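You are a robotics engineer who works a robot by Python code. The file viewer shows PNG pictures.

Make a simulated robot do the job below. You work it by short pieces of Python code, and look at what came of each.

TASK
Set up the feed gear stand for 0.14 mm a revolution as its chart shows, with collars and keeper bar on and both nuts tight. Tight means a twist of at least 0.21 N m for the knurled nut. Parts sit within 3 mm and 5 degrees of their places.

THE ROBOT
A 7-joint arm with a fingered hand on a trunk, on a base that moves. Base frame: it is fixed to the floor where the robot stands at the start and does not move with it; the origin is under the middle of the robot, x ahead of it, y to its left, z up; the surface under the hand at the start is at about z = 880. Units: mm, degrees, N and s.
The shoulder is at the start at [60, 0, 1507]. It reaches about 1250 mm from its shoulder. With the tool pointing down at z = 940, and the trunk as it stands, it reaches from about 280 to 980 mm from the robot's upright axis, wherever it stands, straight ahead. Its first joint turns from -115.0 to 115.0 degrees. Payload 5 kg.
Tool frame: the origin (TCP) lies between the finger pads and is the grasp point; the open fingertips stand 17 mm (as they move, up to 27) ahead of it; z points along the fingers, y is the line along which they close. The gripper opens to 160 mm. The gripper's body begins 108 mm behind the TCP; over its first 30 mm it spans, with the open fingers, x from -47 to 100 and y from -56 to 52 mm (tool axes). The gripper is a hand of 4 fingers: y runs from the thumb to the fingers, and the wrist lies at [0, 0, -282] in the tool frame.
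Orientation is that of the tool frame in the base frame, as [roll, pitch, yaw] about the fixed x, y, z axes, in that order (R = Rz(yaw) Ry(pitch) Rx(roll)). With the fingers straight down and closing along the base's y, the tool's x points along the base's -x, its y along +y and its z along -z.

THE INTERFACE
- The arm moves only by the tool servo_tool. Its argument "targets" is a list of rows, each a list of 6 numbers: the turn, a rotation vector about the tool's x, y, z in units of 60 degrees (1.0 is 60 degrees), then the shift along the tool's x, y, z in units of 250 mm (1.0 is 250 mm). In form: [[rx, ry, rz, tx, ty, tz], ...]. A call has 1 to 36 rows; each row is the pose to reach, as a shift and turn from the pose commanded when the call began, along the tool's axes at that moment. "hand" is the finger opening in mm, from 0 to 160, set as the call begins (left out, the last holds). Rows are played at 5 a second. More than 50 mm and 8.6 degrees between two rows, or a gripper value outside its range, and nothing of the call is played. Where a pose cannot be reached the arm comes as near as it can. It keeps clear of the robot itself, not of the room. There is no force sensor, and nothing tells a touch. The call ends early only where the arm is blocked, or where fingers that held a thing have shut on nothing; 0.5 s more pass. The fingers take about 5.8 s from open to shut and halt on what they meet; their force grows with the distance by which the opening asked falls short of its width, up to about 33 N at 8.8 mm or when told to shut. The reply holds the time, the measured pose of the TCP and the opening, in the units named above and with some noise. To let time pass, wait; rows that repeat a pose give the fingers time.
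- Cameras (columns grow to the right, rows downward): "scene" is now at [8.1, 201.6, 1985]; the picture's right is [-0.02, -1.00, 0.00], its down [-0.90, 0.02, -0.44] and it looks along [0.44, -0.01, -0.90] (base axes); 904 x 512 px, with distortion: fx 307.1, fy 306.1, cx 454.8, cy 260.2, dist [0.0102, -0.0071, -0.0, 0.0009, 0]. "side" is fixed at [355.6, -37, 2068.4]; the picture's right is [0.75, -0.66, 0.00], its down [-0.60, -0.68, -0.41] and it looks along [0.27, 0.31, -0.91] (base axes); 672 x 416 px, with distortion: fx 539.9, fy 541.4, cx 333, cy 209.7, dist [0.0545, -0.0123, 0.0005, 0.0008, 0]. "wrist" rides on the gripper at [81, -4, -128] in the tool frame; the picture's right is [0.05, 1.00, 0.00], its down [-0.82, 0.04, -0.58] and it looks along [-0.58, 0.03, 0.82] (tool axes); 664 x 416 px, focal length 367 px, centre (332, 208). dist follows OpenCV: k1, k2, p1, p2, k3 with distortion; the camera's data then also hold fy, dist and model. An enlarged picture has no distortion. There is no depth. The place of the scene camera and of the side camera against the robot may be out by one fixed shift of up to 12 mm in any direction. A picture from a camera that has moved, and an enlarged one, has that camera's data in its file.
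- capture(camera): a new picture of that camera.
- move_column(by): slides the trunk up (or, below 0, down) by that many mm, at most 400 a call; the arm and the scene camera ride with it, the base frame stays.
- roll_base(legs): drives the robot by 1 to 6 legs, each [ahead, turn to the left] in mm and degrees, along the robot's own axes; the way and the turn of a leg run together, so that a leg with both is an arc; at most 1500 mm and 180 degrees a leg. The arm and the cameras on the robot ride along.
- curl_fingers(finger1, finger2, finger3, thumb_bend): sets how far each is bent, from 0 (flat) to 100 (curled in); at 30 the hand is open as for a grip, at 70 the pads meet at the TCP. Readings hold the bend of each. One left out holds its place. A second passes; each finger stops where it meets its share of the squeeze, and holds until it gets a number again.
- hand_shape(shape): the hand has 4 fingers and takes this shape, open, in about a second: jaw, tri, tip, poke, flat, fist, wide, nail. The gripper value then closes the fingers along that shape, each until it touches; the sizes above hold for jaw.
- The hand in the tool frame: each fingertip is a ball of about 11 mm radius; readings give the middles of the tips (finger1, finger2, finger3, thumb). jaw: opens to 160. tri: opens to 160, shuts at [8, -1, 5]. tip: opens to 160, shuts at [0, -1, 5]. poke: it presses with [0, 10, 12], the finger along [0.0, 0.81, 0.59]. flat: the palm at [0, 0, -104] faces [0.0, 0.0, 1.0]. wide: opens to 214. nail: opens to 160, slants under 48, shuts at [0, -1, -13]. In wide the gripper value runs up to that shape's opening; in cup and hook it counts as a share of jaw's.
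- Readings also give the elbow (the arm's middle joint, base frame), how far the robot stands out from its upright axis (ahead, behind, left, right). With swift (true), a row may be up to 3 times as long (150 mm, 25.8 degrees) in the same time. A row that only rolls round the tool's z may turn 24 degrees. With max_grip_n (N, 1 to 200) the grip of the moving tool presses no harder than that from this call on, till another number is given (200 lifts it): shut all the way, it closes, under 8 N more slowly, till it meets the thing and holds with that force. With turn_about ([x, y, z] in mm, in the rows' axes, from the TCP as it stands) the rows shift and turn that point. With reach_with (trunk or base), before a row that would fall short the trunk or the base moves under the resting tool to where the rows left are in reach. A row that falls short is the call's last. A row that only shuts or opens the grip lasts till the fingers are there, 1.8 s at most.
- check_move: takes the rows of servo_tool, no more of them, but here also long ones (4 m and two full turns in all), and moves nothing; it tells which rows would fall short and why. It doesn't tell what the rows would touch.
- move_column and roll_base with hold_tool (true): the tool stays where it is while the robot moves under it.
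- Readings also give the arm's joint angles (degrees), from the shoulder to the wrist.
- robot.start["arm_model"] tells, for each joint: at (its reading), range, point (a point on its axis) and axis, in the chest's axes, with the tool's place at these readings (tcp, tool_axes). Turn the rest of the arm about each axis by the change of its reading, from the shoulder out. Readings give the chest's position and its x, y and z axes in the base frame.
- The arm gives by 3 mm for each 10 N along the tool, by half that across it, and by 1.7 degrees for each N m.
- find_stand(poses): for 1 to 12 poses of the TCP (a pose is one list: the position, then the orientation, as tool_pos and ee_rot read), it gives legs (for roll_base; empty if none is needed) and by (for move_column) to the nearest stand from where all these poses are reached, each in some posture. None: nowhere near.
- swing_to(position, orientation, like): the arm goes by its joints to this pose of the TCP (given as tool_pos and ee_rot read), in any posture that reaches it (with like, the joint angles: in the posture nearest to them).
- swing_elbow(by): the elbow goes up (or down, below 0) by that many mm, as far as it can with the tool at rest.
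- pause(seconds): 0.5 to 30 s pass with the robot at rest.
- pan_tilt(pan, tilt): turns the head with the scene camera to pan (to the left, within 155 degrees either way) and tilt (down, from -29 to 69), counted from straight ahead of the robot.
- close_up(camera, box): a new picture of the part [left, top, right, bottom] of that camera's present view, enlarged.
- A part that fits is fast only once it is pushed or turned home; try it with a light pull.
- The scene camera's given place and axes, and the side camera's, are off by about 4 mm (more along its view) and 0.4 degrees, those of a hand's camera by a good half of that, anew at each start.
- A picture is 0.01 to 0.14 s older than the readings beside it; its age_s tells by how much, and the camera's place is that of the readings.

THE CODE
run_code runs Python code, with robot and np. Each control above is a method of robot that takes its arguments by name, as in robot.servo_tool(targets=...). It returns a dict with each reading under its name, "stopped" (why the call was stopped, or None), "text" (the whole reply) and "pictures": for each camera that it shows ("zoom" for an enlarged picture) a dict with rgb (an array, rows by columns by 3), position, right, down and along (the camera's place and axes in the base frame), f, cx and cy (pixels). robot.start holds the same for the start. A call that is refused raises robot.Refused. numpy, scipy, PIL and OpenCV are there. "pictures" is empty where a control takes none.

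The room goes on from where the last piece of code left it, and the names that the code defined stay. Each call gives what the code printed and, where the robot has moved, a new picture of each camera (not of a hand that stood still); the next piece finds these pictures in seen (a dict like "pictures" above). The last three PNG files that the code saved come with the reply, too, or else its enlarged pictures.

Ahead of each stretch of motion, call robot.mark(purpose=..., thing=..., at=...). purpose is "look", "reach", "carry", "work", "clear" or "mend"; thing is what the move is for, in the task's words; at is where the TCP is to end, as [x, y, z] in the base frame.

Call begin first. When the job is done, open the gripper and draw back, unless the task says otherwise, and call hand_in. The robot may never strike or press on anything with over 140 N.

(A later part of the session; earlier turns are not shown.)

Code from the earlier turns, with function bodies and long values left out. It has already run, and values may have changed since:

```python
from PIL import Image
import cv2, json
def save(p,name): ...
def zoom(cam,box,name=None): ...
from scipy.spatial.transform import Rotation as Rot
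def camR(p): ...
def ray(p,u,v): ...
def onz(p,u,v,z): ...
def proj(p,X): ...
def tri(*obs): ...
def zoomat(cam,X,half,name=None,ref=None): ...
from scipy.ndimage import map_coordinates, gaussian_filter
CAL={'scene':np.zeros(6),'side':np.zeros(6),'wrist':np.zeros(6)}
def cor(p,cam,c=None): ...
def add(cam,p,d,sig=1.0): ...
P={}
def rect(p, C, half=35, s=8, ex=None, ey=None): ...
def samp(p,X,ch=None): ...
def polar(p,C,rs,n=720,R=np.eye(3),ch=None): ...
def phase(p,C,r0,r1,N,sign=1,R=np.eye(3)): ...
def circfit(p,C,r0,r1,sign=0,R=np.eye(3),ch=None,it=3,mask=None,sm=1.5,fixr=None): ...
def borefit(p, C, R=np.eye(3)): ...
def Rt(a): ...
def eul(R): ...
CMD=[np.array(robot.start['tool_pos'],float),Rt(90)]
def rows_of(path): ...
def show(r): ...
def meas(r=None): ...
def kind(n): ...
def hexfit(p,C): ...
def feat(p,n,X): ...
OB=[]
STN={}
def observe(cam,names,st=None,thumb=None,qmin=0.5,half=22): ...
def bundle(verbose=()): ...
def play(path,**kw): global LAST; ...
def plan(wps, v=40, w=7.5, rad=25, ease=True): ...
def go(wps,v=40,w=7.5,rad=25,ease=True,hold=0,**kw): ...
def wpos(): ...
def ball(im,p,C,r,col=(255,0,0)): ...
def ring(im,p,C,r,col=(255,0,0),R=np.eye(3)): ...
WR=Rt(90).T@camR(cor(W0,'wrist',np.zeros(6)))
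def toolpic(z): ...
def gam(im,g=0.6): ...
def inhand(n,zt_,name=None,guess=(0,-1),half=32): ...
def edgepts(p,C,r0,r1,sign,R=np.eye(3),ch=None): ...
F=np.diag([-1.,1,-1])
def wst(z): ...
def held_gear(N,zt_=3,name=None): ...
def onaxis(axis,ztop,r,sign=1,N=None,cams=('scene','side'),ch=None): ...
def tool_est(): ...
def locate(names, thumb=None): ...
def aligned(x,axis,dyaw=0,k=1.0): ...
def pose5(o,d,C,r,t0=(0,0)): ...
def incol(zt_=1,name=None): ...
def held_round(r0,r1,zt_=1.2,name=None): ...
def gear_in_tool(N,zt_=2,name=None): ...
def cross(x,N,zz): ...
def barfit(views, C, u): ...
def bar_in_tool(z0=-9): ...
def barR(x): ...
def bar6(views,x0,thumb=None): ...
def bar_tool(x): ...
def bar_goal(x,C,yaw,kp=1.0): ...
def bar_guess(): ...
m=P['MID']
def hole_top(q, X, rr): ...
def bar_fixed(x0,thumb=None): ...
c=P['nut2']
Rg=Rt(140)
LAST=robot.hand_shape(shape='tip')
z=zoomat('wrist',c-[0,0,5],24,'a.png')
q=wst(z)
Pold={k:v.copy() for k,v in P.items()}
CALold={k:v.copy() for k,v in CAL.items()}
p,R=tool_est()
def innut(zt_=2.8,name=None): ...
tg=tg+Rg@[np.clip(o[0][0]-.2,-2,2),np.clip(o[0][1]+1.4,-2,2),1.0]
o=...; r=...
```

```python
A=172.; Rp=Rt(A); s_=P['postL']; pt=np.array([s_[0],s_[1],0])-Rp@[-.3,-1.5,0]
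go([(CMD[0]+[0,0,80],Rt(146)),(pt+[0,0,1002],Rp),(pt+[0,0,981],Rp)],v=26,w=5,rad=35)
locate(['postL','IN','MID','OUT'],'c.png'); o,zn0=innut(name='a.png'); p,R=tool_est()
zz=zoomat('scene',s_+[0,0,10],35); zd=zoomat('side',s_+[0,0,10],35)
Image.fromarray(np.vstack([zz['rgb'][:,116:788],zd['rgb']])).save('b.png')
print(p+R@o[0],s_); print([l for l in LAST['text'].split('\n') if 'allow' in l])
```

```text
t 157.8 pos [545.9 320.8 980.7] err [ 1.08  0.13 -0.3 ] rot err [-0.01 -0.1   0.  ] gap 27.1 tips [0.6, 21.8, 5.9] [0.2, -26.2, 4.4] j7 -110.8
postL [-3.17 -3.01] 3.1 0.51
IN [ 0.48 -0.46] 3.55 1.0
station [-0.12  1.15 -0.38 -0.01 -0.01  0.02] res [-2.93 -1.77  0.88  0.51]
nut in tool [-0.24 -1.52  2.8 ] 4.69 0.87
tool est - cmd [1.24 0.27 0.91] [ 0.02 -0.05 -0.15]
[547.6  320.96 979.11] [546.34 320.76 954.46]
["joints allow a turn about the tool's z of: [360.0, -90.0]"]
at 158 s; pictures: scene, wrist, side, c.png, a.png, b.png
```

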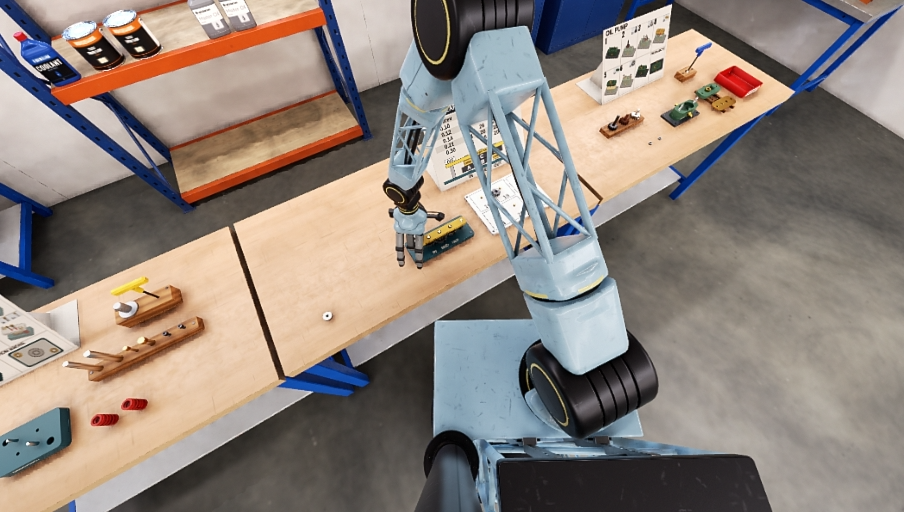

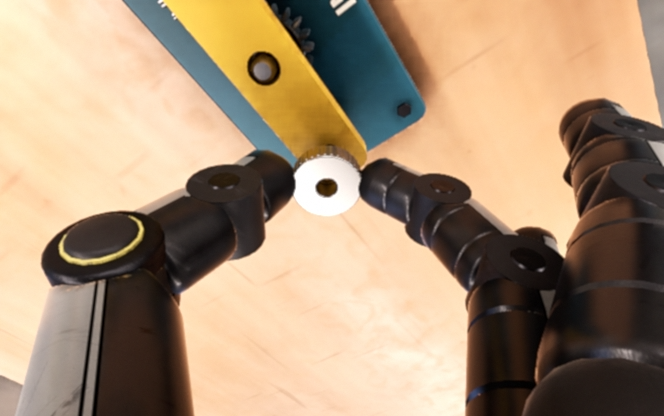

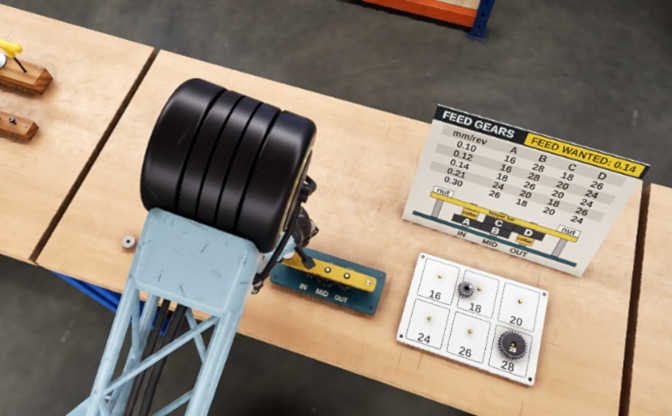

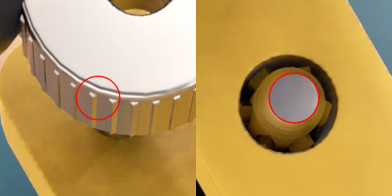

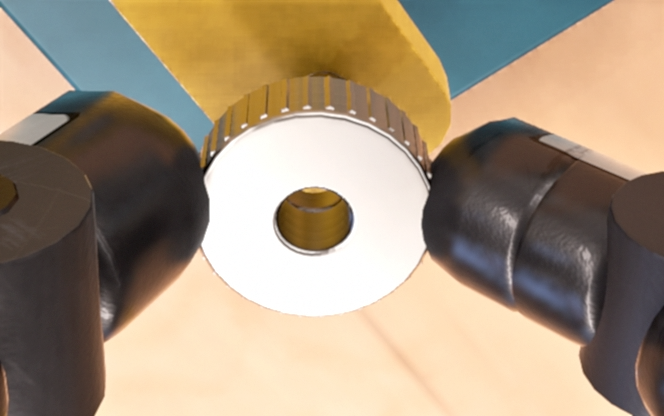

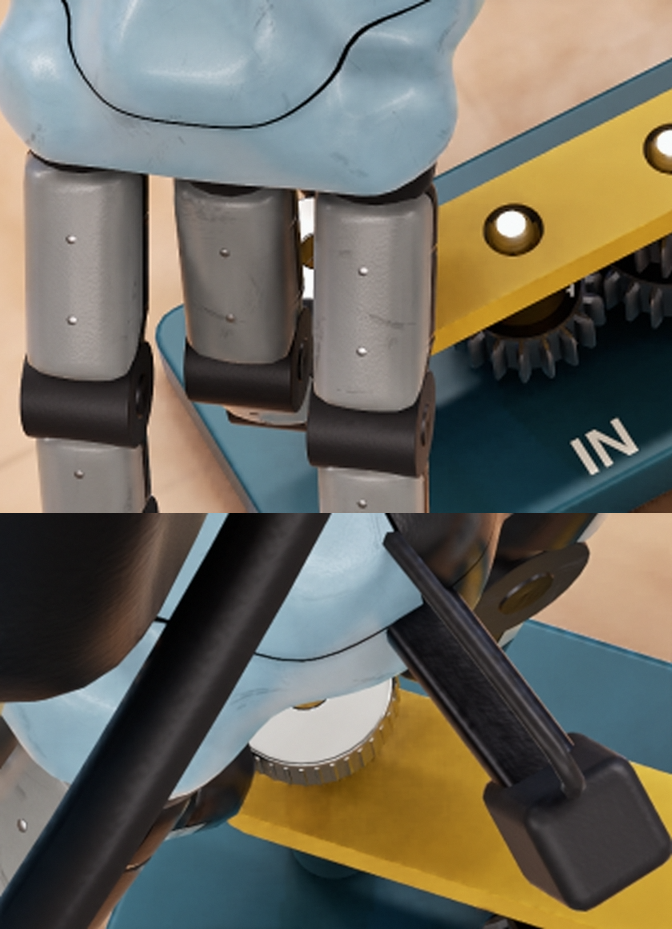

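```python
locate(['IN']); p,R=tool_est()
z=zoomat('wrist',P['b4'],20); print(hexfit(wst(z),P['b4'])[0]-P['b4'])
Cn=p+R@o[0]; print(Cn,Cn-s_)
q=wst(zn0); oo=circfit(q,Cn,13,15.5,-1); print(oo)
print(pose5(*edgepts(q,oo[0],oo[1]-.4,oo[1]+.4,-1),oo[0],oo[1]))
zd=zoomat('side',Cn,22); qd=cor(zd,'side'); od=circfit(qd,Cn,12.5,16,-1); print(od)
ims=[]
for qq in (q,qd):
    im=rect(qq,Cn,19,14).copy()
    for rr in (4.7,14.2,15): cv2.circle(im,(266*16-8,266*16-8),int(rr*14*16),(255,0,0),1,cv2.LINE_AA,4)
    ims.append(im)
Image.fromarray(np.hstack(ims)).save('a.png')
```

```text
IN [ 0.48 -0.45] 3.55 1.0
station [ 0.5   0.33  0.21 -0.    0.    0.  ] res [ 0.01 -0.01]
tool est - cmd [ 0.56 -0.02 -0.06] [ 0.01 -0.05 -0.12]
[ 0.4  -0.34  0.  ]
[546.92 320.67 978.14] [ 0.57 -0.09 23.68]
(array([546.94, 320.66, 978.14]), np.float64(14.558680923732288), np.float64(0.5833333333333334))
(array([547.04, 321.39, 976.92,   0.92,  -1.33]), np.float64(0.0233986660678962))
(array([546.93, 320.37, 978.14]), np.float64(14.38062024067008), np.float64(0.18333333333333335))
at 158 s; pictures: a.png
```

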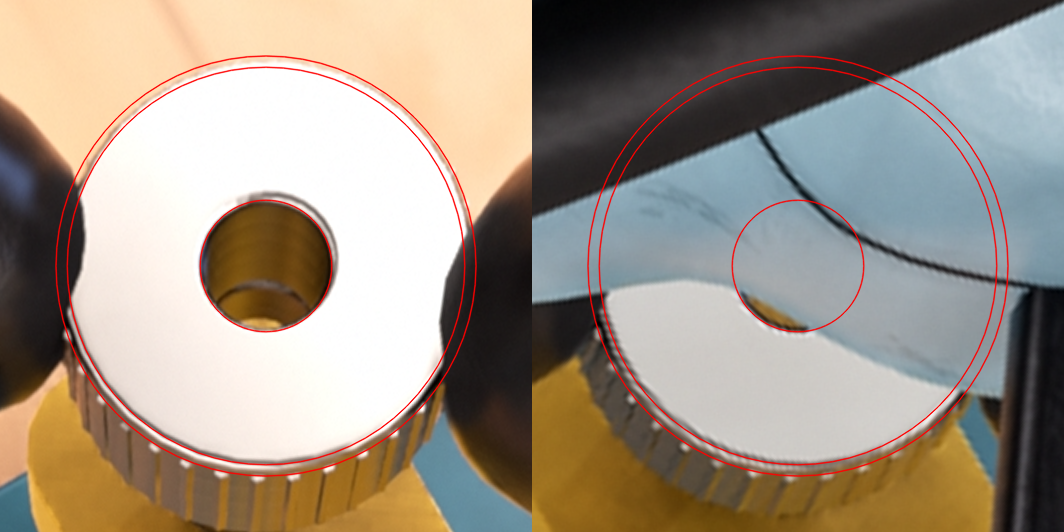

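```python
def nut_state(ref,post,name=None,zt_=2.8):
    locate(ref); p,R=tool_est(); o,z=innut(zt_,name); q=wst(z); C=p+R@o[0]
    d=C-q['position']; A_=P[post]; s=((A_-C)[:2]@d[:2])/(d[:2]@d[:2]); X=C+s*d
    print('nut (nominal depth)',C-[A_[0],A_[1],0],' if on axis: top z',round(X[2],2),'side',(X-A_)[:2]); return C,X,z
p0=CMD[0]+[-.55,.1,-8.2]
go([(p0,Rp)],v=3)
C,X,_=nut_state(['IN'],'postL')
e=(s_-C)[:2]
if np.linalg.norm(e)<1.6:
    go([(CMD[0]+[e[0],e[1],-.7],Rp),(CMD[0]+[e[0],e[1],-5.2],Rp)],v=1.3,rad=.2)
    C,X,_=nut_state(['IN'],'postL','a.png')
```

```text
t 159.3 pos [546.5 320.3 971.6] err [ 2.23 -0.47 -1.2 ] rot err [-0.01 -0.1   0.  ] gap 27.1 tips [0.6, 21.8, 5.9] [-0.3, -25.2, 4.0] j7 -110.4
IN [0.46 0.68] 3.55 1.0
station [ 0.33 -0.66 -0.14  0.    0.    0.  ] res [0.01 0.01]
tool est - cmd [ 0.87  0.27 -0.97] [ 0.06 -0.02 -0.08]
nut in tool [-0.43 -1.36  2.8 ] 4.76 0.57
nut (nominal depth) [  0.2    0.53 969.03]  if on axis: top z 969.9 side [ 0.14 -0.02]
t 161.0 pos [545.5 319.8 968.6] err [ 1.43 -0.45  1.  ] rot err [-0.01 -0.1   0.  ] gap 27.1 tips [0.6, 21.8, 5.9] [-0.3, -25.2, 4.0] j7 -110.3
IN [-0.37 -1.27] 3.55 1.0
station [-0.16  1.19  0.27 -0.01 -0.   -0.  ] res [-0.01 -0.02]
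tool est - cmd [ 0.44 -0.1   2.54] [-0.03 -0.09 -0.07]
nut in tool [-0.84 -1.36  2.8 ] 4.69 0.89
nut (nominal depth) [ -0.37   0.02 967.34]  if on axis: top z 967.3 side [-0.36  0.04]
at 161 s; pictures: scene, wrist, side, a.png
```

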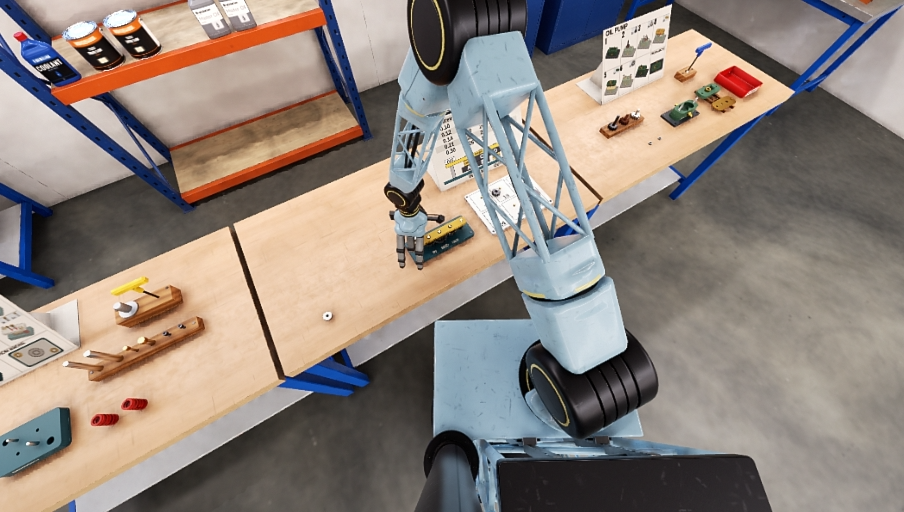

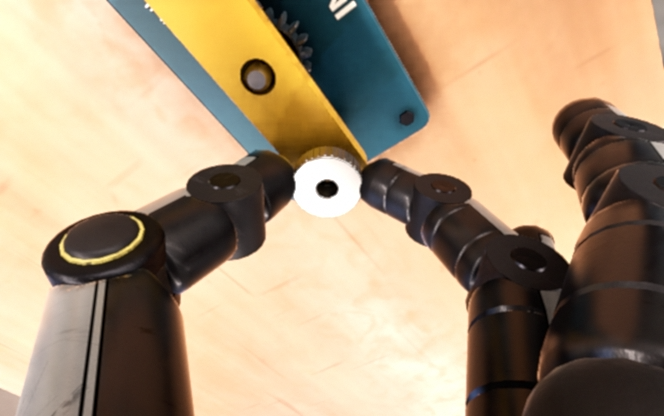

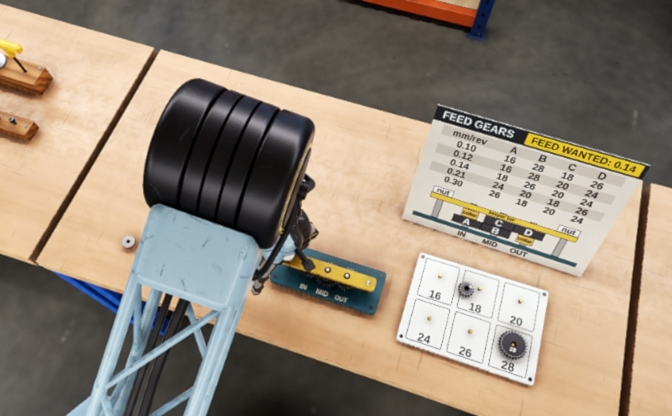

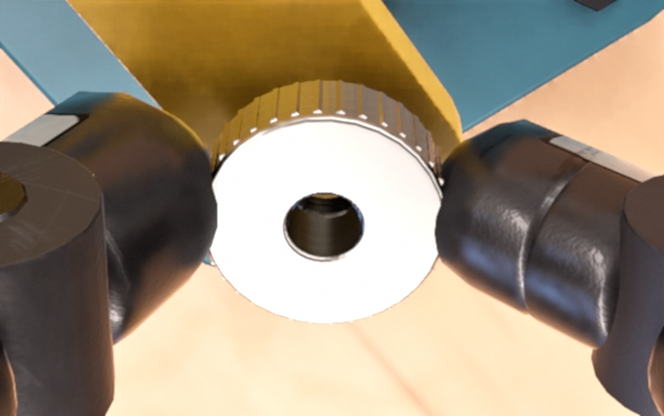

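```python
def turn(da,dz=0,step=15,off=(-.4,-1.4),shift=(0,0),**kw):
    # turn the hand by da degrees (anticlockwise from above positive) about the point off in the tool
    global A
    loc=np.array([off[0],off[1],0]); c0=CMD[0]+CMD[1]@loc; m_=int(np.ceil(abs(da)/step))
    while True:
        i=np.arange(m_); sp=np.minimum(1,np.minimum((i+1)/2,(m_-i)/2.))
        if sp.sum()*step>=abs(da): break
        m_+=1
    s=np.cumsum(sp)/sp.sum()
    path=[(c0+np.array([shift[0],shift[1],dz])*k-Rt(A+da*k)@loc,Rt(A+da*k)) for k in s]
    p0,R0=CMD
    rows=[[0.,0.,float(-da*k/60)]+list(map(float,R0.T@(pp-p0)/250)) for k,(pp,_) in zip(s,path)]
    global LAST
    r=robot.servo_tool(targets=rows,**kw); LAST=r; A+=da; CMD[0],CMD[1]=path[-1]
    p,R=meas(r); print('t',r['time'],'A',A,'pos',p,'err',p-CMD[0],'rot err',np.degrees(Rot.from_matrix(R@CMD[1].T).as_rotvec()),'gap',r['finger_gap'],'bend',r['bend'],'tips',r['fingertips'][1],r['fingertips'][3],'j',r['joint angles'],[l for l in r['text'].split('\n') if 'allow' in l])
    if r['stopped']: print('STOPPED',r['stopped'])
    return r
def nut_fixed(post,z0,name=None):
    ims=[]; ob=[]
    for cam in ('scene','side'):
        X=np.array([P[post][0],P[post][1],z0]); z=zoomat(cam,X-[0,0,6],30); q=cor(z,cam); C,r,ql=circfit(q,X,12,17,-1,ch=[0,0,1])
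        d=C-q['position']; s=((X-C)[:2]@d[:2])/(d[:2]@d[:2]); Y=C+s*d; print(cam,'top z',round(Y[2],2),'side',(Y-X)[:2],round(r,2),round(ql,2))
        ims.append(z['rgb'][48:464,116:788] if cam=='scene' else z['rgb'])
    if name: Image.fromarray(np.hstack(ims)).save(name)
robot.mark(purpose='work',thing='first knurled nut, screw it down',at=[546.3,320.8,965])
turn(-127,dz=0,step=12)
C,X,_=nut_state(['IN','MID','OUT','postR'],'postL','a.png'); nut_fixed('postL',967,'b.png')
```

```text
t 163.8 A 45.0 pos [547.6 322.5 968.6] err [1.38 0.78 1.  ] rot err [-0.07  0.21 -0.1 ] gap 27.3 bend [27.0, 65.0, 26.0, 63.0] tips [0.6, 21.8, 5.9] [-0.3, -25.2, 4.0] j [-41.1, 52.2, -9.3, 112.6, 26.0, 17.3, -34.5] ["joints allow a turn about the tool's z of: [240.0, -220.0]"]
IN [-0.1   0.26] 3.56 0.88
MID [0.05 0.16] 3.64 0.79
OUT [-0.01  0.19] 3.51 0.87
postR [-0.08  0.27] 2.95 0.87
station [-0.13  0.12  0.08 -0.   -0.    0.  ] res [-0.07  0.06  0.08 -0.05  0.03 -0.03 -0.03  0.03]
tool est - cmd [0.74 0.46 1.39] [-0.05  0.15 -0.16]
nut in tool [-0.58 -1.44  2.8 ] 4.67 0.92
nut (nominal depth) [ -0.01  -0.01 966.2 ]  if on axis: top z 966.2 side [-0.01 -0.01]
scene top z 966.61 side [-0.15  0.65] 13.93 0.28
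side top z 967.75 side [ 0.28 -0.14] 15.19 0.14
at 164 s; pictures: scene, wrist, side, a.png, b.png
```

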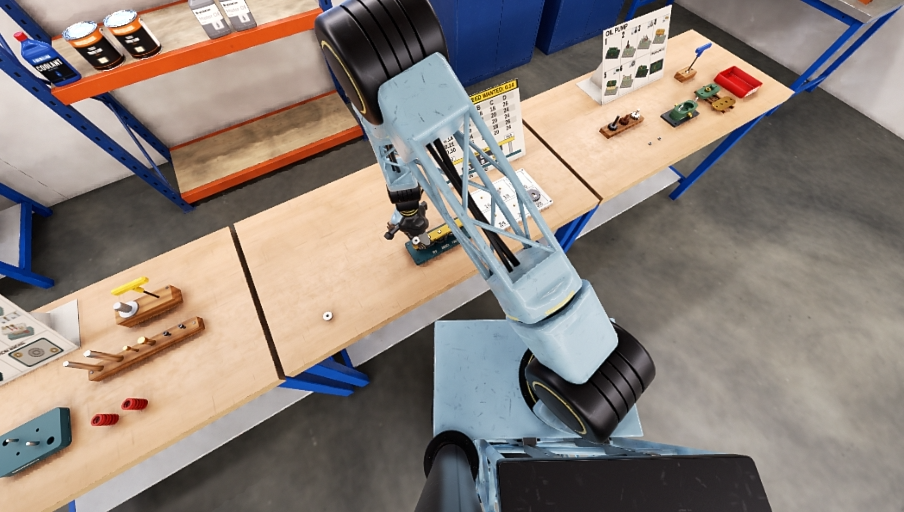

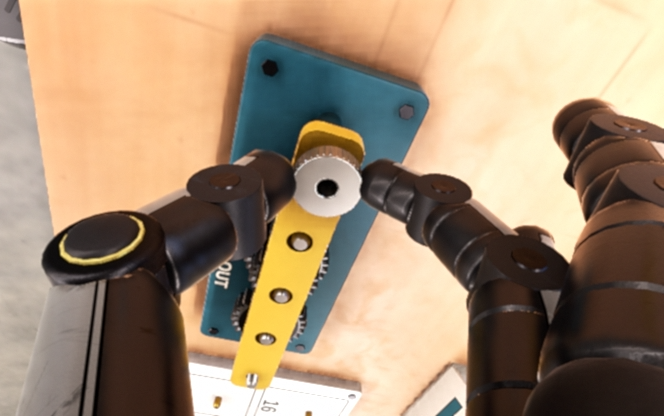

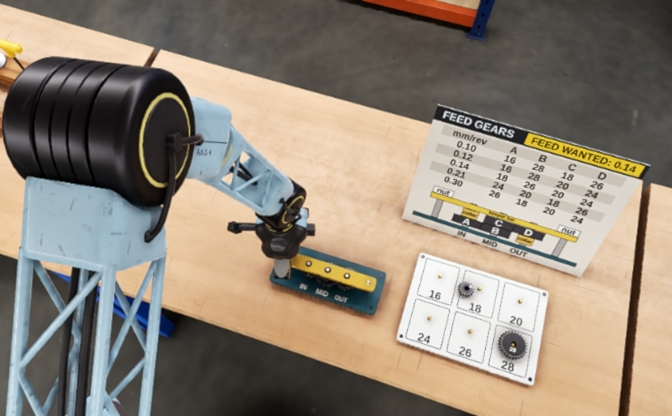

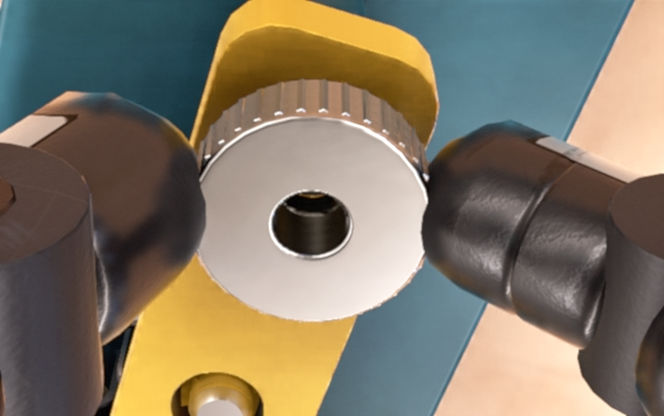

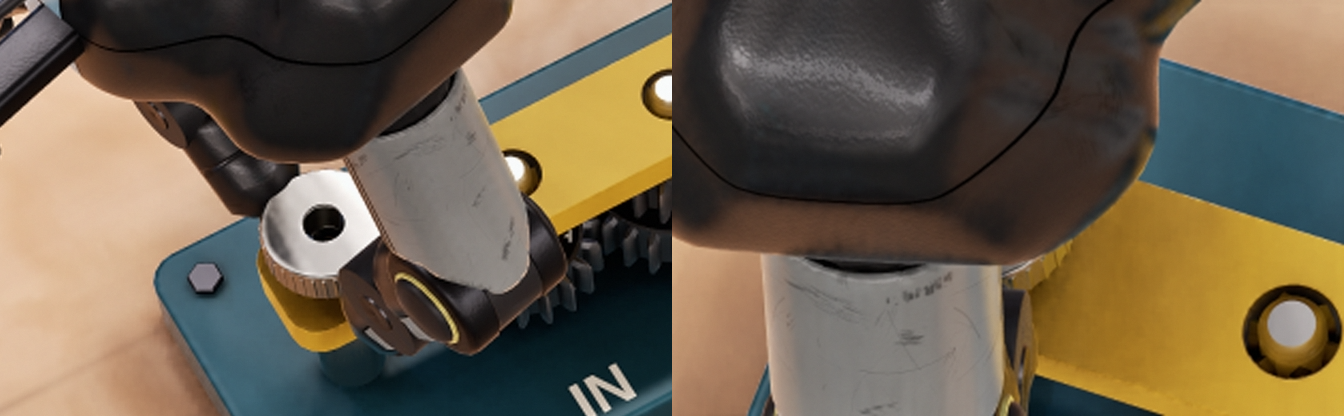

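```python
turn(-215,dz=-.4,step=20)
C,X,_=nut_state(['IN'],'postL','a.png')
play([tuple(CMD)],hand=38)
C,X,_=nut_state(['IN'],'postL','b.png')
```

```text
t 166.8 A -170.0 pos [544.9 319.  967.9] err [ 0.7  -0.81  0.7 ] rot err [ 0.03 -0.2  -0.3 ] gap 27.3 bend [27.0, 65.0, 26.0, 62.0] tips [0.2, 21.6, 6.0] [-0.3, -26.2, 3.7] j [-69.8, 64.9, -45.4, 113.3, 78.3, 41.1, 142.4] ["joints allow a turn about the tool's z of: [30.0, -360.0]"]
IN [ 0.49 -1.59] 3.5 1.0
station [ 0.19  1.52  0.42 -0.01  0.   -0.  ] res [ 0.01 -0.03]
tool est - cmd [-0.04  0.14  0.47] [ 0.09 -0.29 -0.41]
nut in tool [-0.8  -2.27  2.8 ] 4.68 0.97
nut (nominal depth) [ -0.06   0.36 964.88]  if on axis: top z 965.47 side [0. 0.]
t 168.4 pos [545.3 319.1 966. ] err [ 1.1  -0.71 -1.2 ] rot err [-0.05 -0.31  0.1 ] gap 38.6 tips [-0.8, 28.7, 5.9] [-0.3, -31.2, 3.9] j7 142.0
IN [0.67 0.55] 3.54 1.0
station [ 0.73 -0.36 -0.06  0.    0.    0.  ] res [0.01 0.01]
tool est - cmd [-0.19 -0.36 -0.2 ] [ 0.14 -0.08 -0.02]
nut in tool [-1.9  -2.42  2.8 ] 4.73 0.96
nut (nominal depth) [ -0.27   0.98 964.21]  if on axis: top z 965.8 side [-0.08 -0.02]
at 168 s; pictures: scene, wrist, side, a.png, b.png
```

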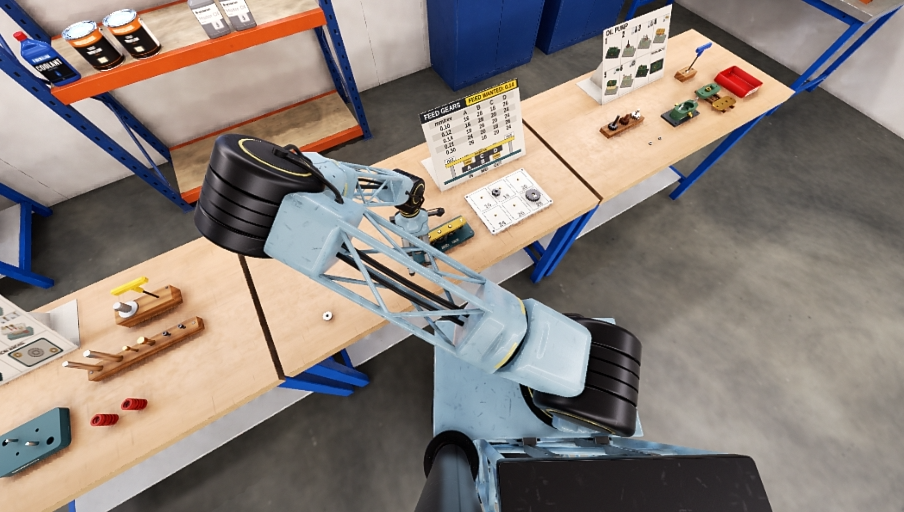

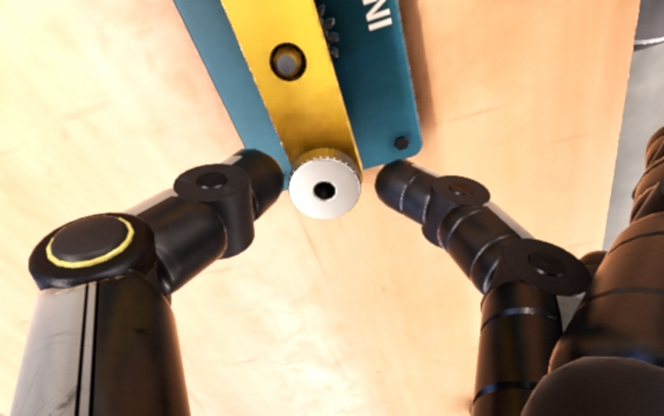

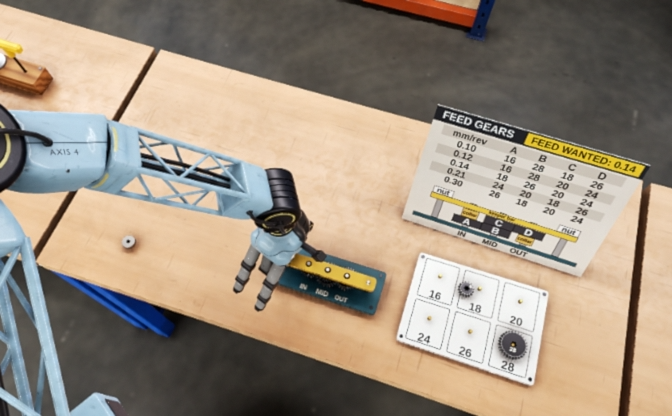

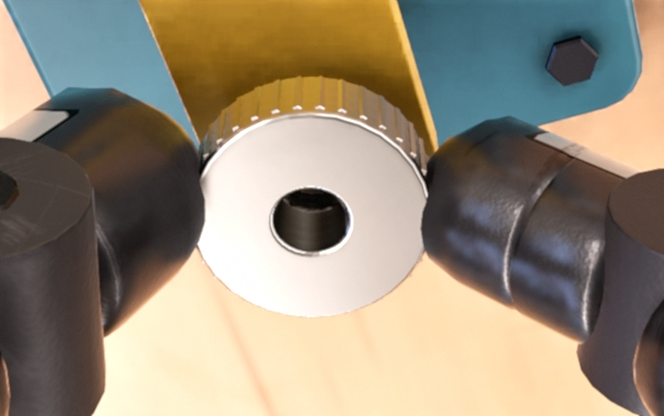

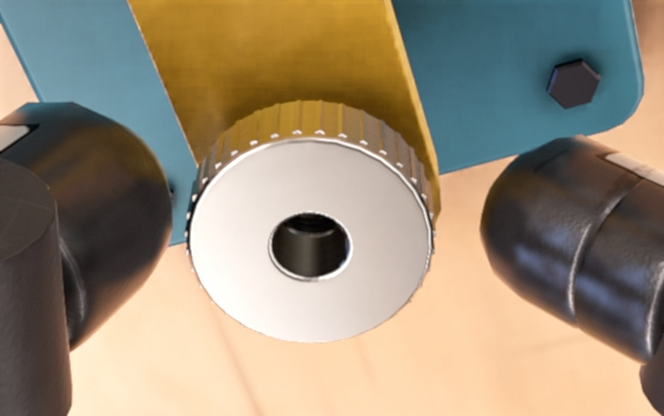

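```python
def knurl(z,post,ztop):
    q=wst(z); C=np.array([P[post][0],P[post][1],ztop]); C=circfit(q,C,3.6,5.8,1)[0]
    a0=np.radians(A+90); t=a0+np.radians(np.arange(-40,40,.2)); X=C+np.array([0,0,-1.0])+np.linspace(14.7,15.4,6)[None,:,None]*np.stack([np.cos(t),np.sin(t),0*t],1)[:,None]
    v=samp(q,X).max(1); v=(v-gaussian_filter(v,30))*np.hanning(len(v))
    Ns=np.arange(24,50); sp=[abs((v*np.exp(1j*N*t)).mean()) for N in Ns]; N=36; c=(v*np.exp(1j*N*t)).mean(); ph=np.degrees(np.angle(c))/N
    print('knurl N',Ns[np.argmax(sp)],'world',round(ph%10,2),'tool',round((ph-A)%10,2),round(abs(c),1))
def regrip(post,ref,zt,force,name=None):
    locate(ref); p,R=tool_est(); want=np.array([P[post][0],P[post][1],zt])-CMD[1]@[0,-1.4,0]
    d=want-p; d[2]=zt-CMD[0][2]; d[:2]*=.8; print('shift',d)
    tg=CMD[0]+d; r=play([(tg,CMD[1])]*5,hand=0,max_grip_n=force)
    C,X,z=nut_state(ref,post,name); knurl(z,post,X[2]); return X
turn(340,step=24,hand=44)
regrip('postL',['IN'],966.8,8,'a.png')
turn(-340,dz=-.8,step=22)
C,X,z=nut_state(['IN'],'postL','b.png'); knurl(z,'postL',X[2])
```

```text
t 172.3 A 170.0 pos [544.9 319.9 966. ] err [ 0.84 -0.4  -1.2 ] rot err [-0.03 -0.2   0.5 ] gap 43.5 bend [1.0, 59.0, 1.0, 59.0] tips [-0.4, 31.7, 6.2] [0.3, -33.8, 4.0] j [-22.5, 52.8, 13.2, 113.1, -36.7, 18.0, -104.6] ["joints allow a turn about the tool's z of: [360.0, -90.0]"]
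IN [ 0.27 -0.65] 3.53 1.0
station [ 0.35  0.52  0.24 -0.    0.    0.  ] res [ 0.01 -0.02]
tool est - cmd [ 0.61  0.49 -1.7 ] [-0.04 -0.31  0.36]
shift [ 0.23  0.17 -0.4 ]
t 174.8 pos [546.1 319.6 966.6] err [ 1.8  -0.87 -0.2 ] rot err [-0.03 -0.2   0.1 ] gap 26.5 tips [0.2, 22.3, 6.7] [0.1, -26.1, 3.9] j7 -104.4
IN [ 0.88 -0.1 ] 3.55 1.0
station [ 0.82 -0.05  0.13  0.    0.    0.  ] res [ 0.02 -0.  ]
tool est - cmd [ 0.49 -0.51 -0.87] [ 0.09 -0.25  0.1 ]
nut in tool [-2.57 -1.23  2.8 ] 4.78 0.87
nut (nominal depth) [  0.1    1.52 963.14]  if on axis: top z 965.5 side [-0.13  0.02]
knurl N 36 world 8.43 tool 8.43 18.2
t 179.2 A -170.0 pos [546.4 320.1 966.1] err [1.97 0.12 0.1 ] rot err [ 0.  -0.   0.1] gap 26.6 bend [27.0, 64.0, 27.0, 63.0] tips [0.2, 22.3, 6.7] [0.1, -26.1, 3.9] j [-67.7, 63.7, -42.7, 112.9, 76.0, 38.8, 143.1] ["joints allow a turn about the tool's z of: [30.0, -360.0]"]
IN [0.4  0.43] 3.56 1.0
station [ 0.45 -0.3  -0.07  0.    0.    0.  ] res [0.01 0.01]
tool est - cmd [ 0.37 -0.01  1.15] [ 0.1   0.09 -0.03]
nut in tool [-1.2 -1.4  2.8] 4.73 0.97
nut (nominal depth) [ -0.37   0.64 964.35]  if on axis: top z 965.46 side [-0.23 -0.05]
knurl N 36 world 2.07 tool 2.07 13.1
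at 179 s; pictures: scene, wrist, side, a.png, b.png
```

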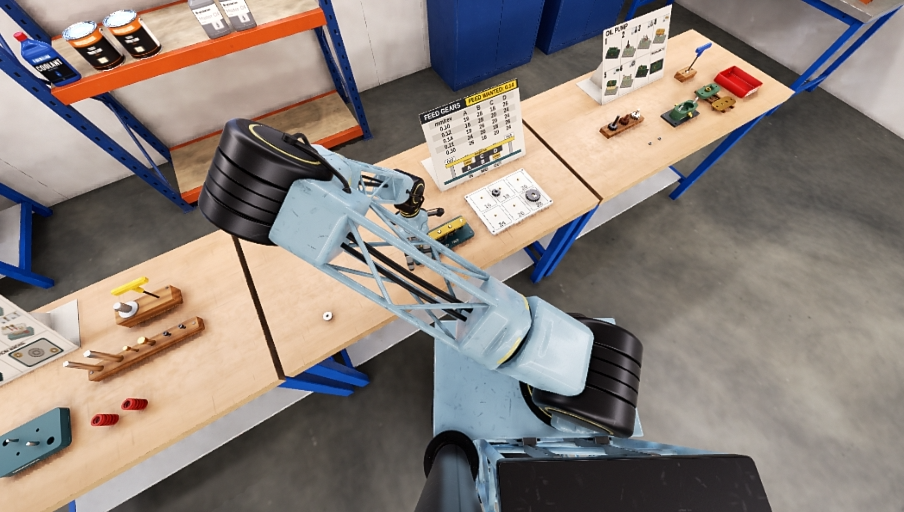

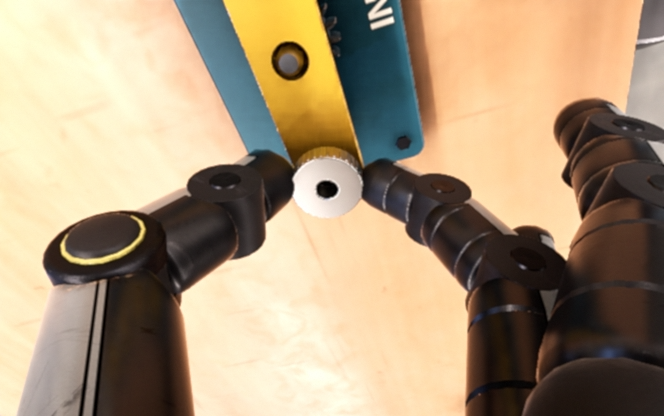

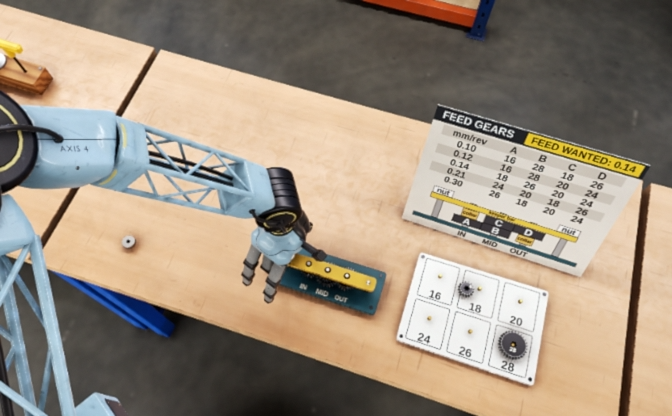

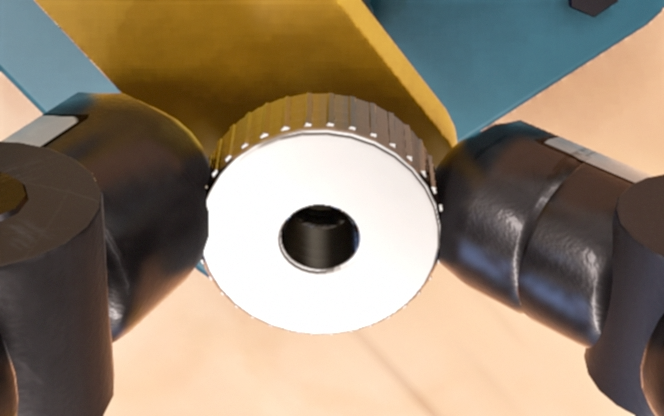

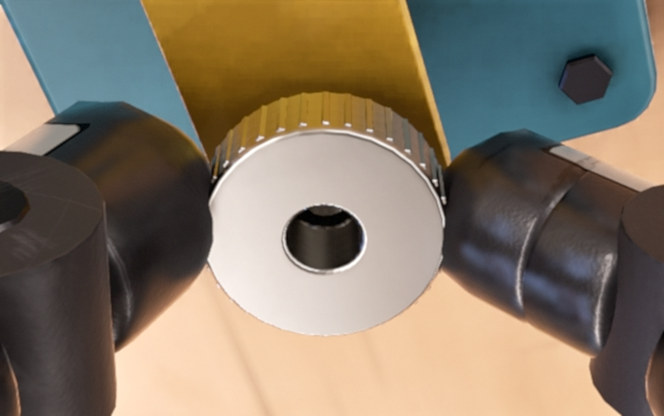

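```python
z_prev=_; q_prev=cor(z_prev,'wrist',CAL['wrist']+STN['wrist@168.4'])
play([tuple(CMD)],hand=39)
C,X,z=nut_state(['IN'],'postL'); knurl(z,'postL',X[2]); q=wst(z); ims=[]
for qq in (q_prev,q):
    C0=np.array([s_[0],s_[1],965.5]); im=gam(rect(qq,C0,19,16),.6).copy()
    for rr in (4.7,14.3): cv2.circle(im,(304*16-8,304*16-8),int(rr*16*16),(255,0,0),1,cv2.LINE_AA,4)
    ims.append(im); print(circfit(qq,C0,13,16,-1,ch=[0,0,1]),circfit(qq,C0,3.5,6,1))
Image.fromarray(np.hstack(ims)).save('a.png'); nut_fixed('postL',965,'b.png')
```

```text
t 180.7 pos [546.3 320.8 965.8] err [ 1.87  0.82 -0.2 ] rot err [0.1  0.02 0.1 ] gap 38.6 tips [-0.2, 29.6, 6.0] [0.0, -32.6, 3.8] j7 143.1
IN [ 1.18 -0.35] 3.55 1.0
station [ 1.04  0.5   0.28 -0.    0.    0.  ] res [ 0.02 -0.01]
tool est - cmd [0.34 0.43 1.  ] [ 0.04 -0.04  0.08]
nut in tool [-0.46 -1.38  2.8 ] 4.71 0.98
nut (nominal depth) [ -0.29   0.34 964.2 ]  if on axis: top z 964.83 side [-0.21 -0.04]
knurl N 36 world 2.21 tool 2.21 14.9
(array([546.23, 320.9 , 965.5 ]), np.float64(14.658442391249299), np.float64(0.85)) (array([546.23, 320.93, 965.5 ]), np.float64(4.683159174009092), np.float64(0.9666666666666667))
(array([546.21, 320.29, 965.5 ]), np.float64(14.576530973427694), np.float64(0.8388888888888888)) (array([546.22, 320.31, 965.5 ]), np.float64(4.668301507369157), np.float64(0.9833333333333333))
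scene top z 966.95 side [-0.15  0.64] 13.68 0.11
side top z 967.82 side [ 0.27 -0.14] 14.85 0.16
at 181 s; pictures: scene, wrist, side, a.png, b.png
```

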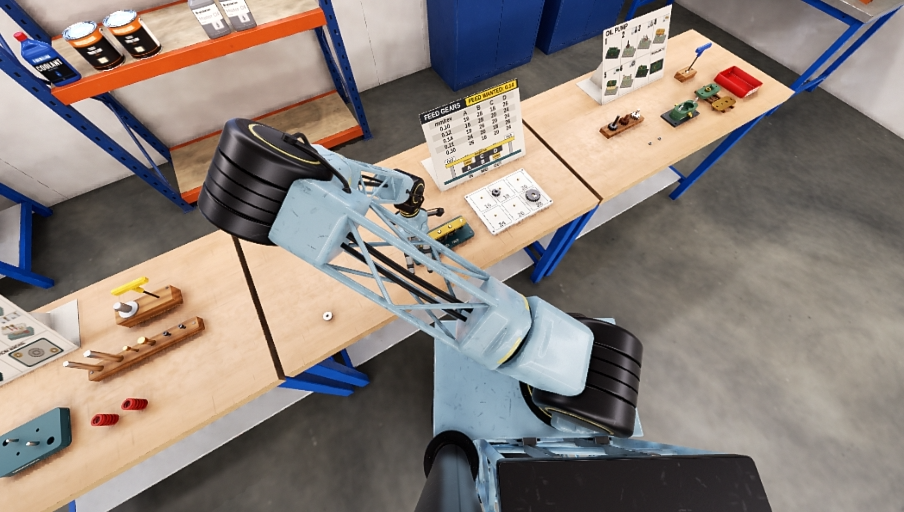

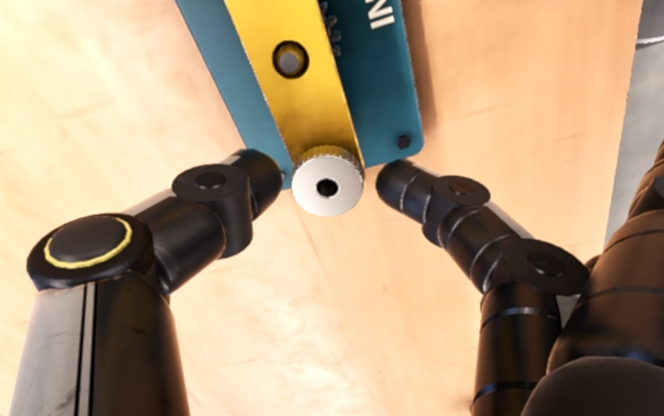

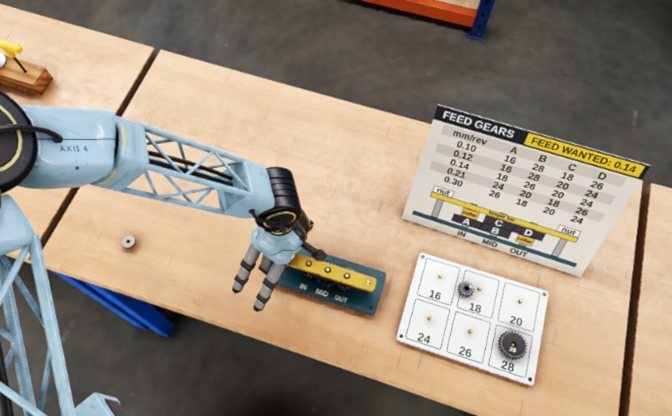

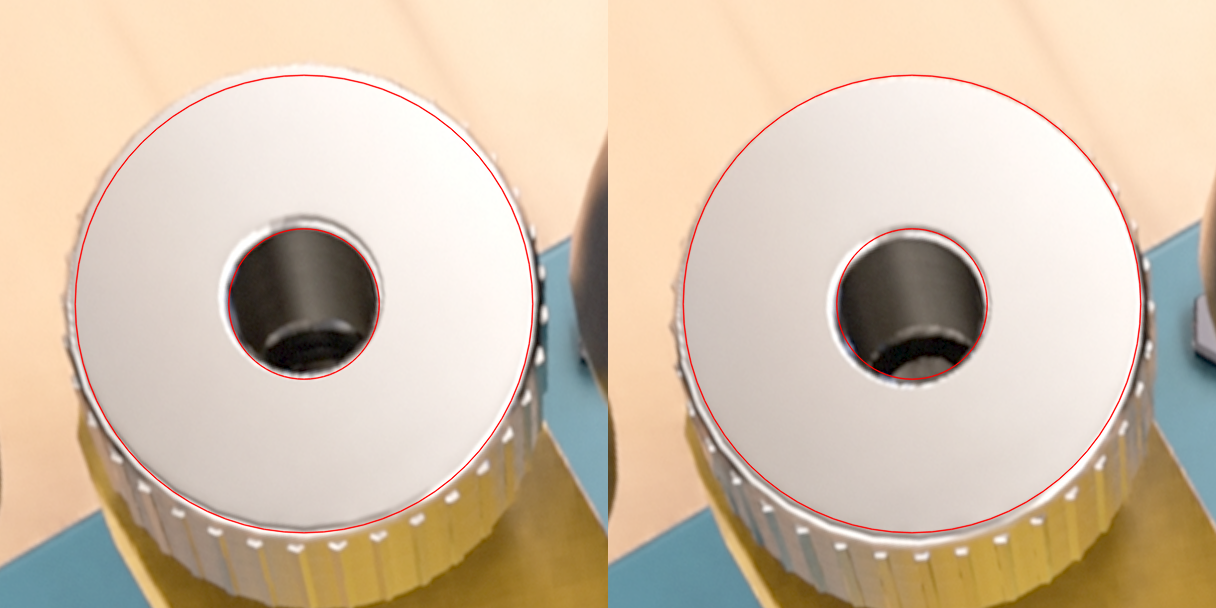

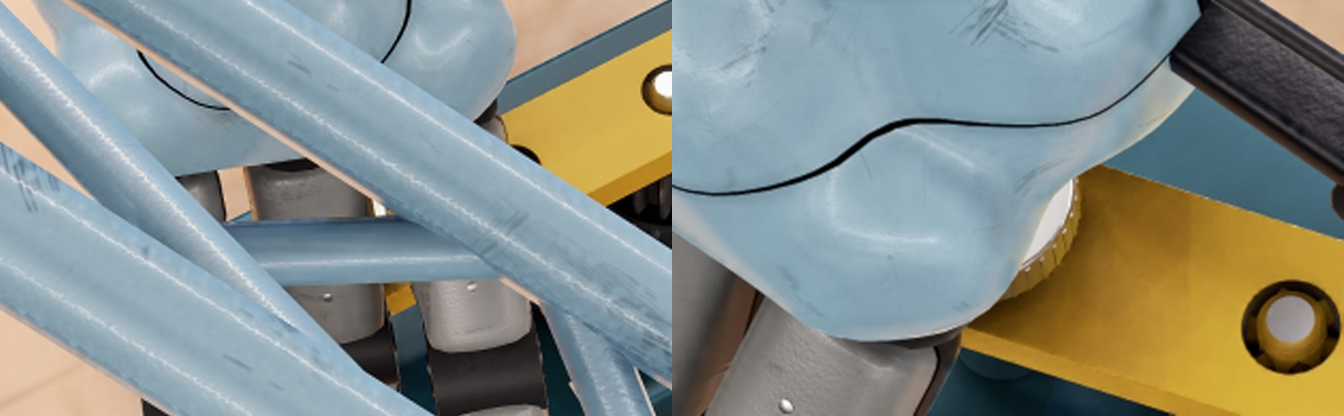

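```python
def free_height(post,ref,name=None):
    C,X,z=nut_state(ref,post,name); knurl(z,post,X[2]); q=wst(z); print('outer',circfit(q,[P[post][0],P[post][1],965.5],13,16,-1,ch=[0,0,1])); return X[2]
turn(340,step=24,hand=43)
regrip('postL',['IN'],966.6,8)
turn(-340,dz=-1.0,step=22)
C,X,z=nut_state(['IN'],'postL','b.png'); knurl(z,'postL',X[2])
play([tuple(CMD)],hand=39)
free_height('postL',['IN'],'a.png')
```

```text
t 185.4 A 170.0 pos [545.9 320.2 966.9] err [ 1.6  -0.27  0.9 ] rot err [-0.05 -0.3   0.1 ] gap 42.5 bend [2.0, 59.0, 2.0, 59.0] tips [-0.1, 32.3, 6.0] [-0.1, -33.7, 3.9] j [-23.2, 52.6, 12.4, 113.2, -34.6, 17.7, -106.1] ["joints allow a turn about the tool's z of: [360.0, -90.0]"]
IN [1.   0.91] 3.55 1.0
station [ 0.75 -0.96 -0.11  0.    0.    0.  ] res [0.02 0.02]
tool est - cmd [-0.24 -0.27  0.23] [ 0.06 -0.11  0.09]
shift [0.73 0.64 0.6 ]
t 186.9 pos [545.6 320.6 966.4] err [ 0.57 -0.51 -0.2 ] rot err [-0.15 -0.28  0.1 ] gap 25.7 tips [0.4, 22.2, 5.9] [-0.4, -25.5, 4.4] j7 -106.2
IN [0.97 0.37] 3.57 1.0
station [ 0.83 -0.47  0.    0.    0.    0.  ] res [0.02 0.01]
tool est - cmd [-0.08 -0.69  0.65] [-0.01 -0.16  0.02]
nut in tool [-0.77 -1.11  2.8 ] 4.71 0.89
nut (nominal depth) [ -0.17   0.23 964.45]  if on axis: top z 964.77 side [-0.2   0.03]
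knurl N 36 world 2.39 tool 2.39 17.0
t 191.1 A -170.0 pos [547.  319.  964.3] err [ 1.83 -1.63 -1.3 ] rot err [ 0.13 -0.18 -0.1 ] gap 25.6 bend [26.0, 64.0, 27.0, 63.0] tips [0.4, 22.2, 5.9] [-0.4, -25.5, 4.4] j [-68.2, 64.0, -43.3, 113.0, 76.8, 39.3, 142.7] ["joints allow a turn about the tool's z of: [30.0, -360.0]"]
IN [ 1.59 -0.22] 3.54 1.0
station [ 1.46  0.46  0.28 -0.    0.01  0.  ] res [ 0.03 -0.01]
tool est - cmd [ 0.04 -0.7   0.41] [ 0.13  0.01 -0.08]
nut in tool [-0.87 -1.22  2.8 ] 4.7 1.0
nut (nominal depth) [ -0.1    0.24 963.22]  if on axis: top z 963.63 side [-0.05 -0.01]
knurl N 35 world 4.35 tool 4.35 9.6
t 192.6 pos [546.9 319.2 964.1] err [ 1.73 -1.43 -1.5 ] rot err [ 0.13 -0.18 -0.  ] gap 38.6 tips [-0.3, 29.3, 6.3] [0.2, -32.8, 4.2] j7 142.6
IN [ 1.66 -0.21] 3.55 1.0
station [ 1.53  0.47  0.29 -0.    0.01  0.  ] res [ 0.03 -0.01]
tool est - cmd [-0.14 -0.44  0.26] [0.09 0.02 0.04]
nut in tool [-0.66 -1.29  2.8 ] 4.7 1.0
nut (nominal depth) [ -0.16   0.3  963.06]  if on axis: top z 963.59 side [-0.1  -0.02]
knurl N 35 world 4.23 tool 4.23 10.8
outer (array([546.49, 319.53, 965.5 ]), np.float64(14.424557463183737), np.float64(0.85))
at 193 s; pictures: scene, wrist, side, b.png, a.png
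```

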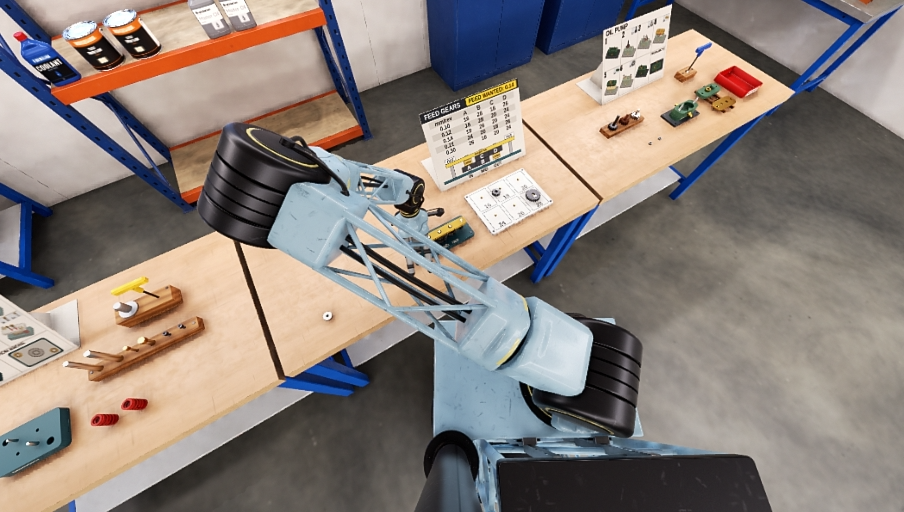

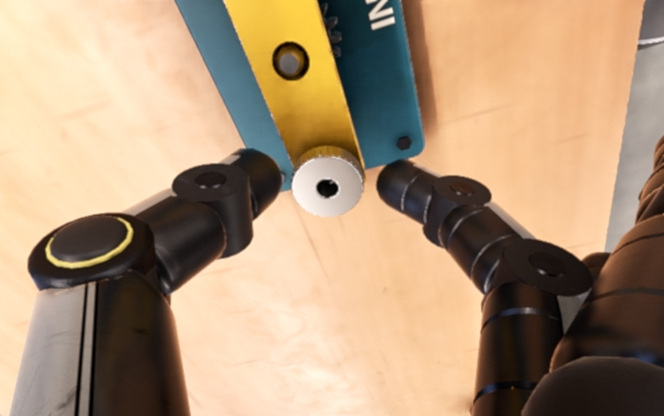

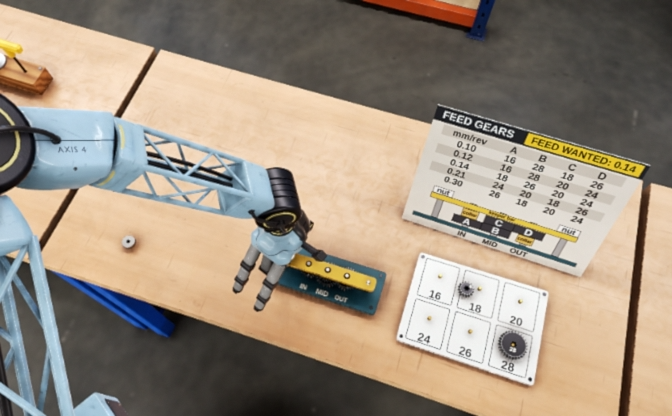

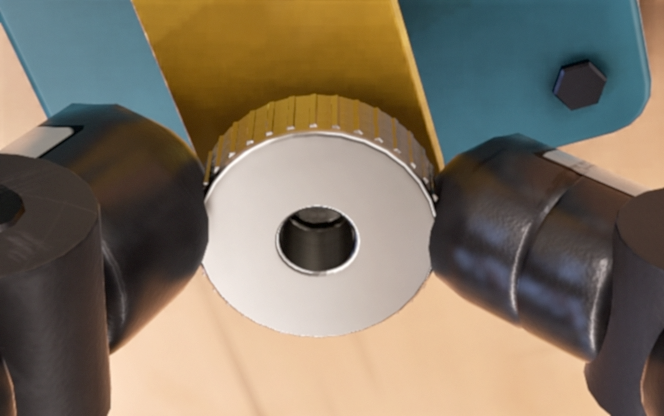

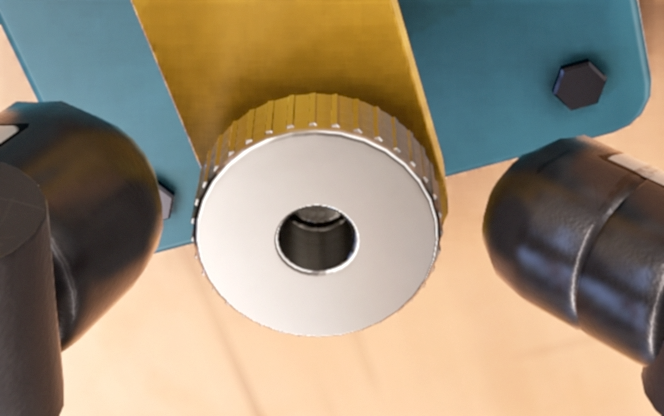

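```python
def side_profile(q,C,name,rr=15.0):
    # unwrap the nut's side that faces the camera
    d=q['position']-C; a0=np.arctan2(d[1],d[0]); t=a0+np.radians(np.arange(-70,70,.15)); hs=np.arange(2,-20,-.04)
    X=C+np.stack([rr*np.cos(t),rr*np.sin(t),0*t],1)[None]+hs[:,None,None]*np.array([0,0,1.])
    uv=proj(q,X.reshape(-1,3)).reshape(len(hs),len(t),2).astype(np.float32); im=gam(cv2.remap(q['rgb'],uv[...,0],uv[...,1],cv2.INTER_CUBIC),.7).copy()
    for h_ in (0,-13,-14,-15,-16):
        y=int((2-h_)/.04); cv2.line(im,(440,y),(470,y),(255,0,0),1); cv2.putText(im,str(h_),(472,y+4),0,.4,(255,0,0),1)
    Image.fromarray(im).save(name)
q0=cor(zn0,'wrist',CAL['wrist']+STN['wrist@157.8']); side_profile(q0,Cn,'a.png')
z=zoomat('side',P['nut1']-[0,0,6],24); q=cor(z,'side'); Cq=circfit(q,P['nut1'],13,16,-1,ch=[0,0,1]); print(Cq); side_profile(q,Cq[0],'b.png')
```

```text
(array([302.97, 612.75, 895.13]), np.float64(14.594700763413247), np.float64(0.8333333333333334))
at 193 s; pictures: a.png, b.png
```

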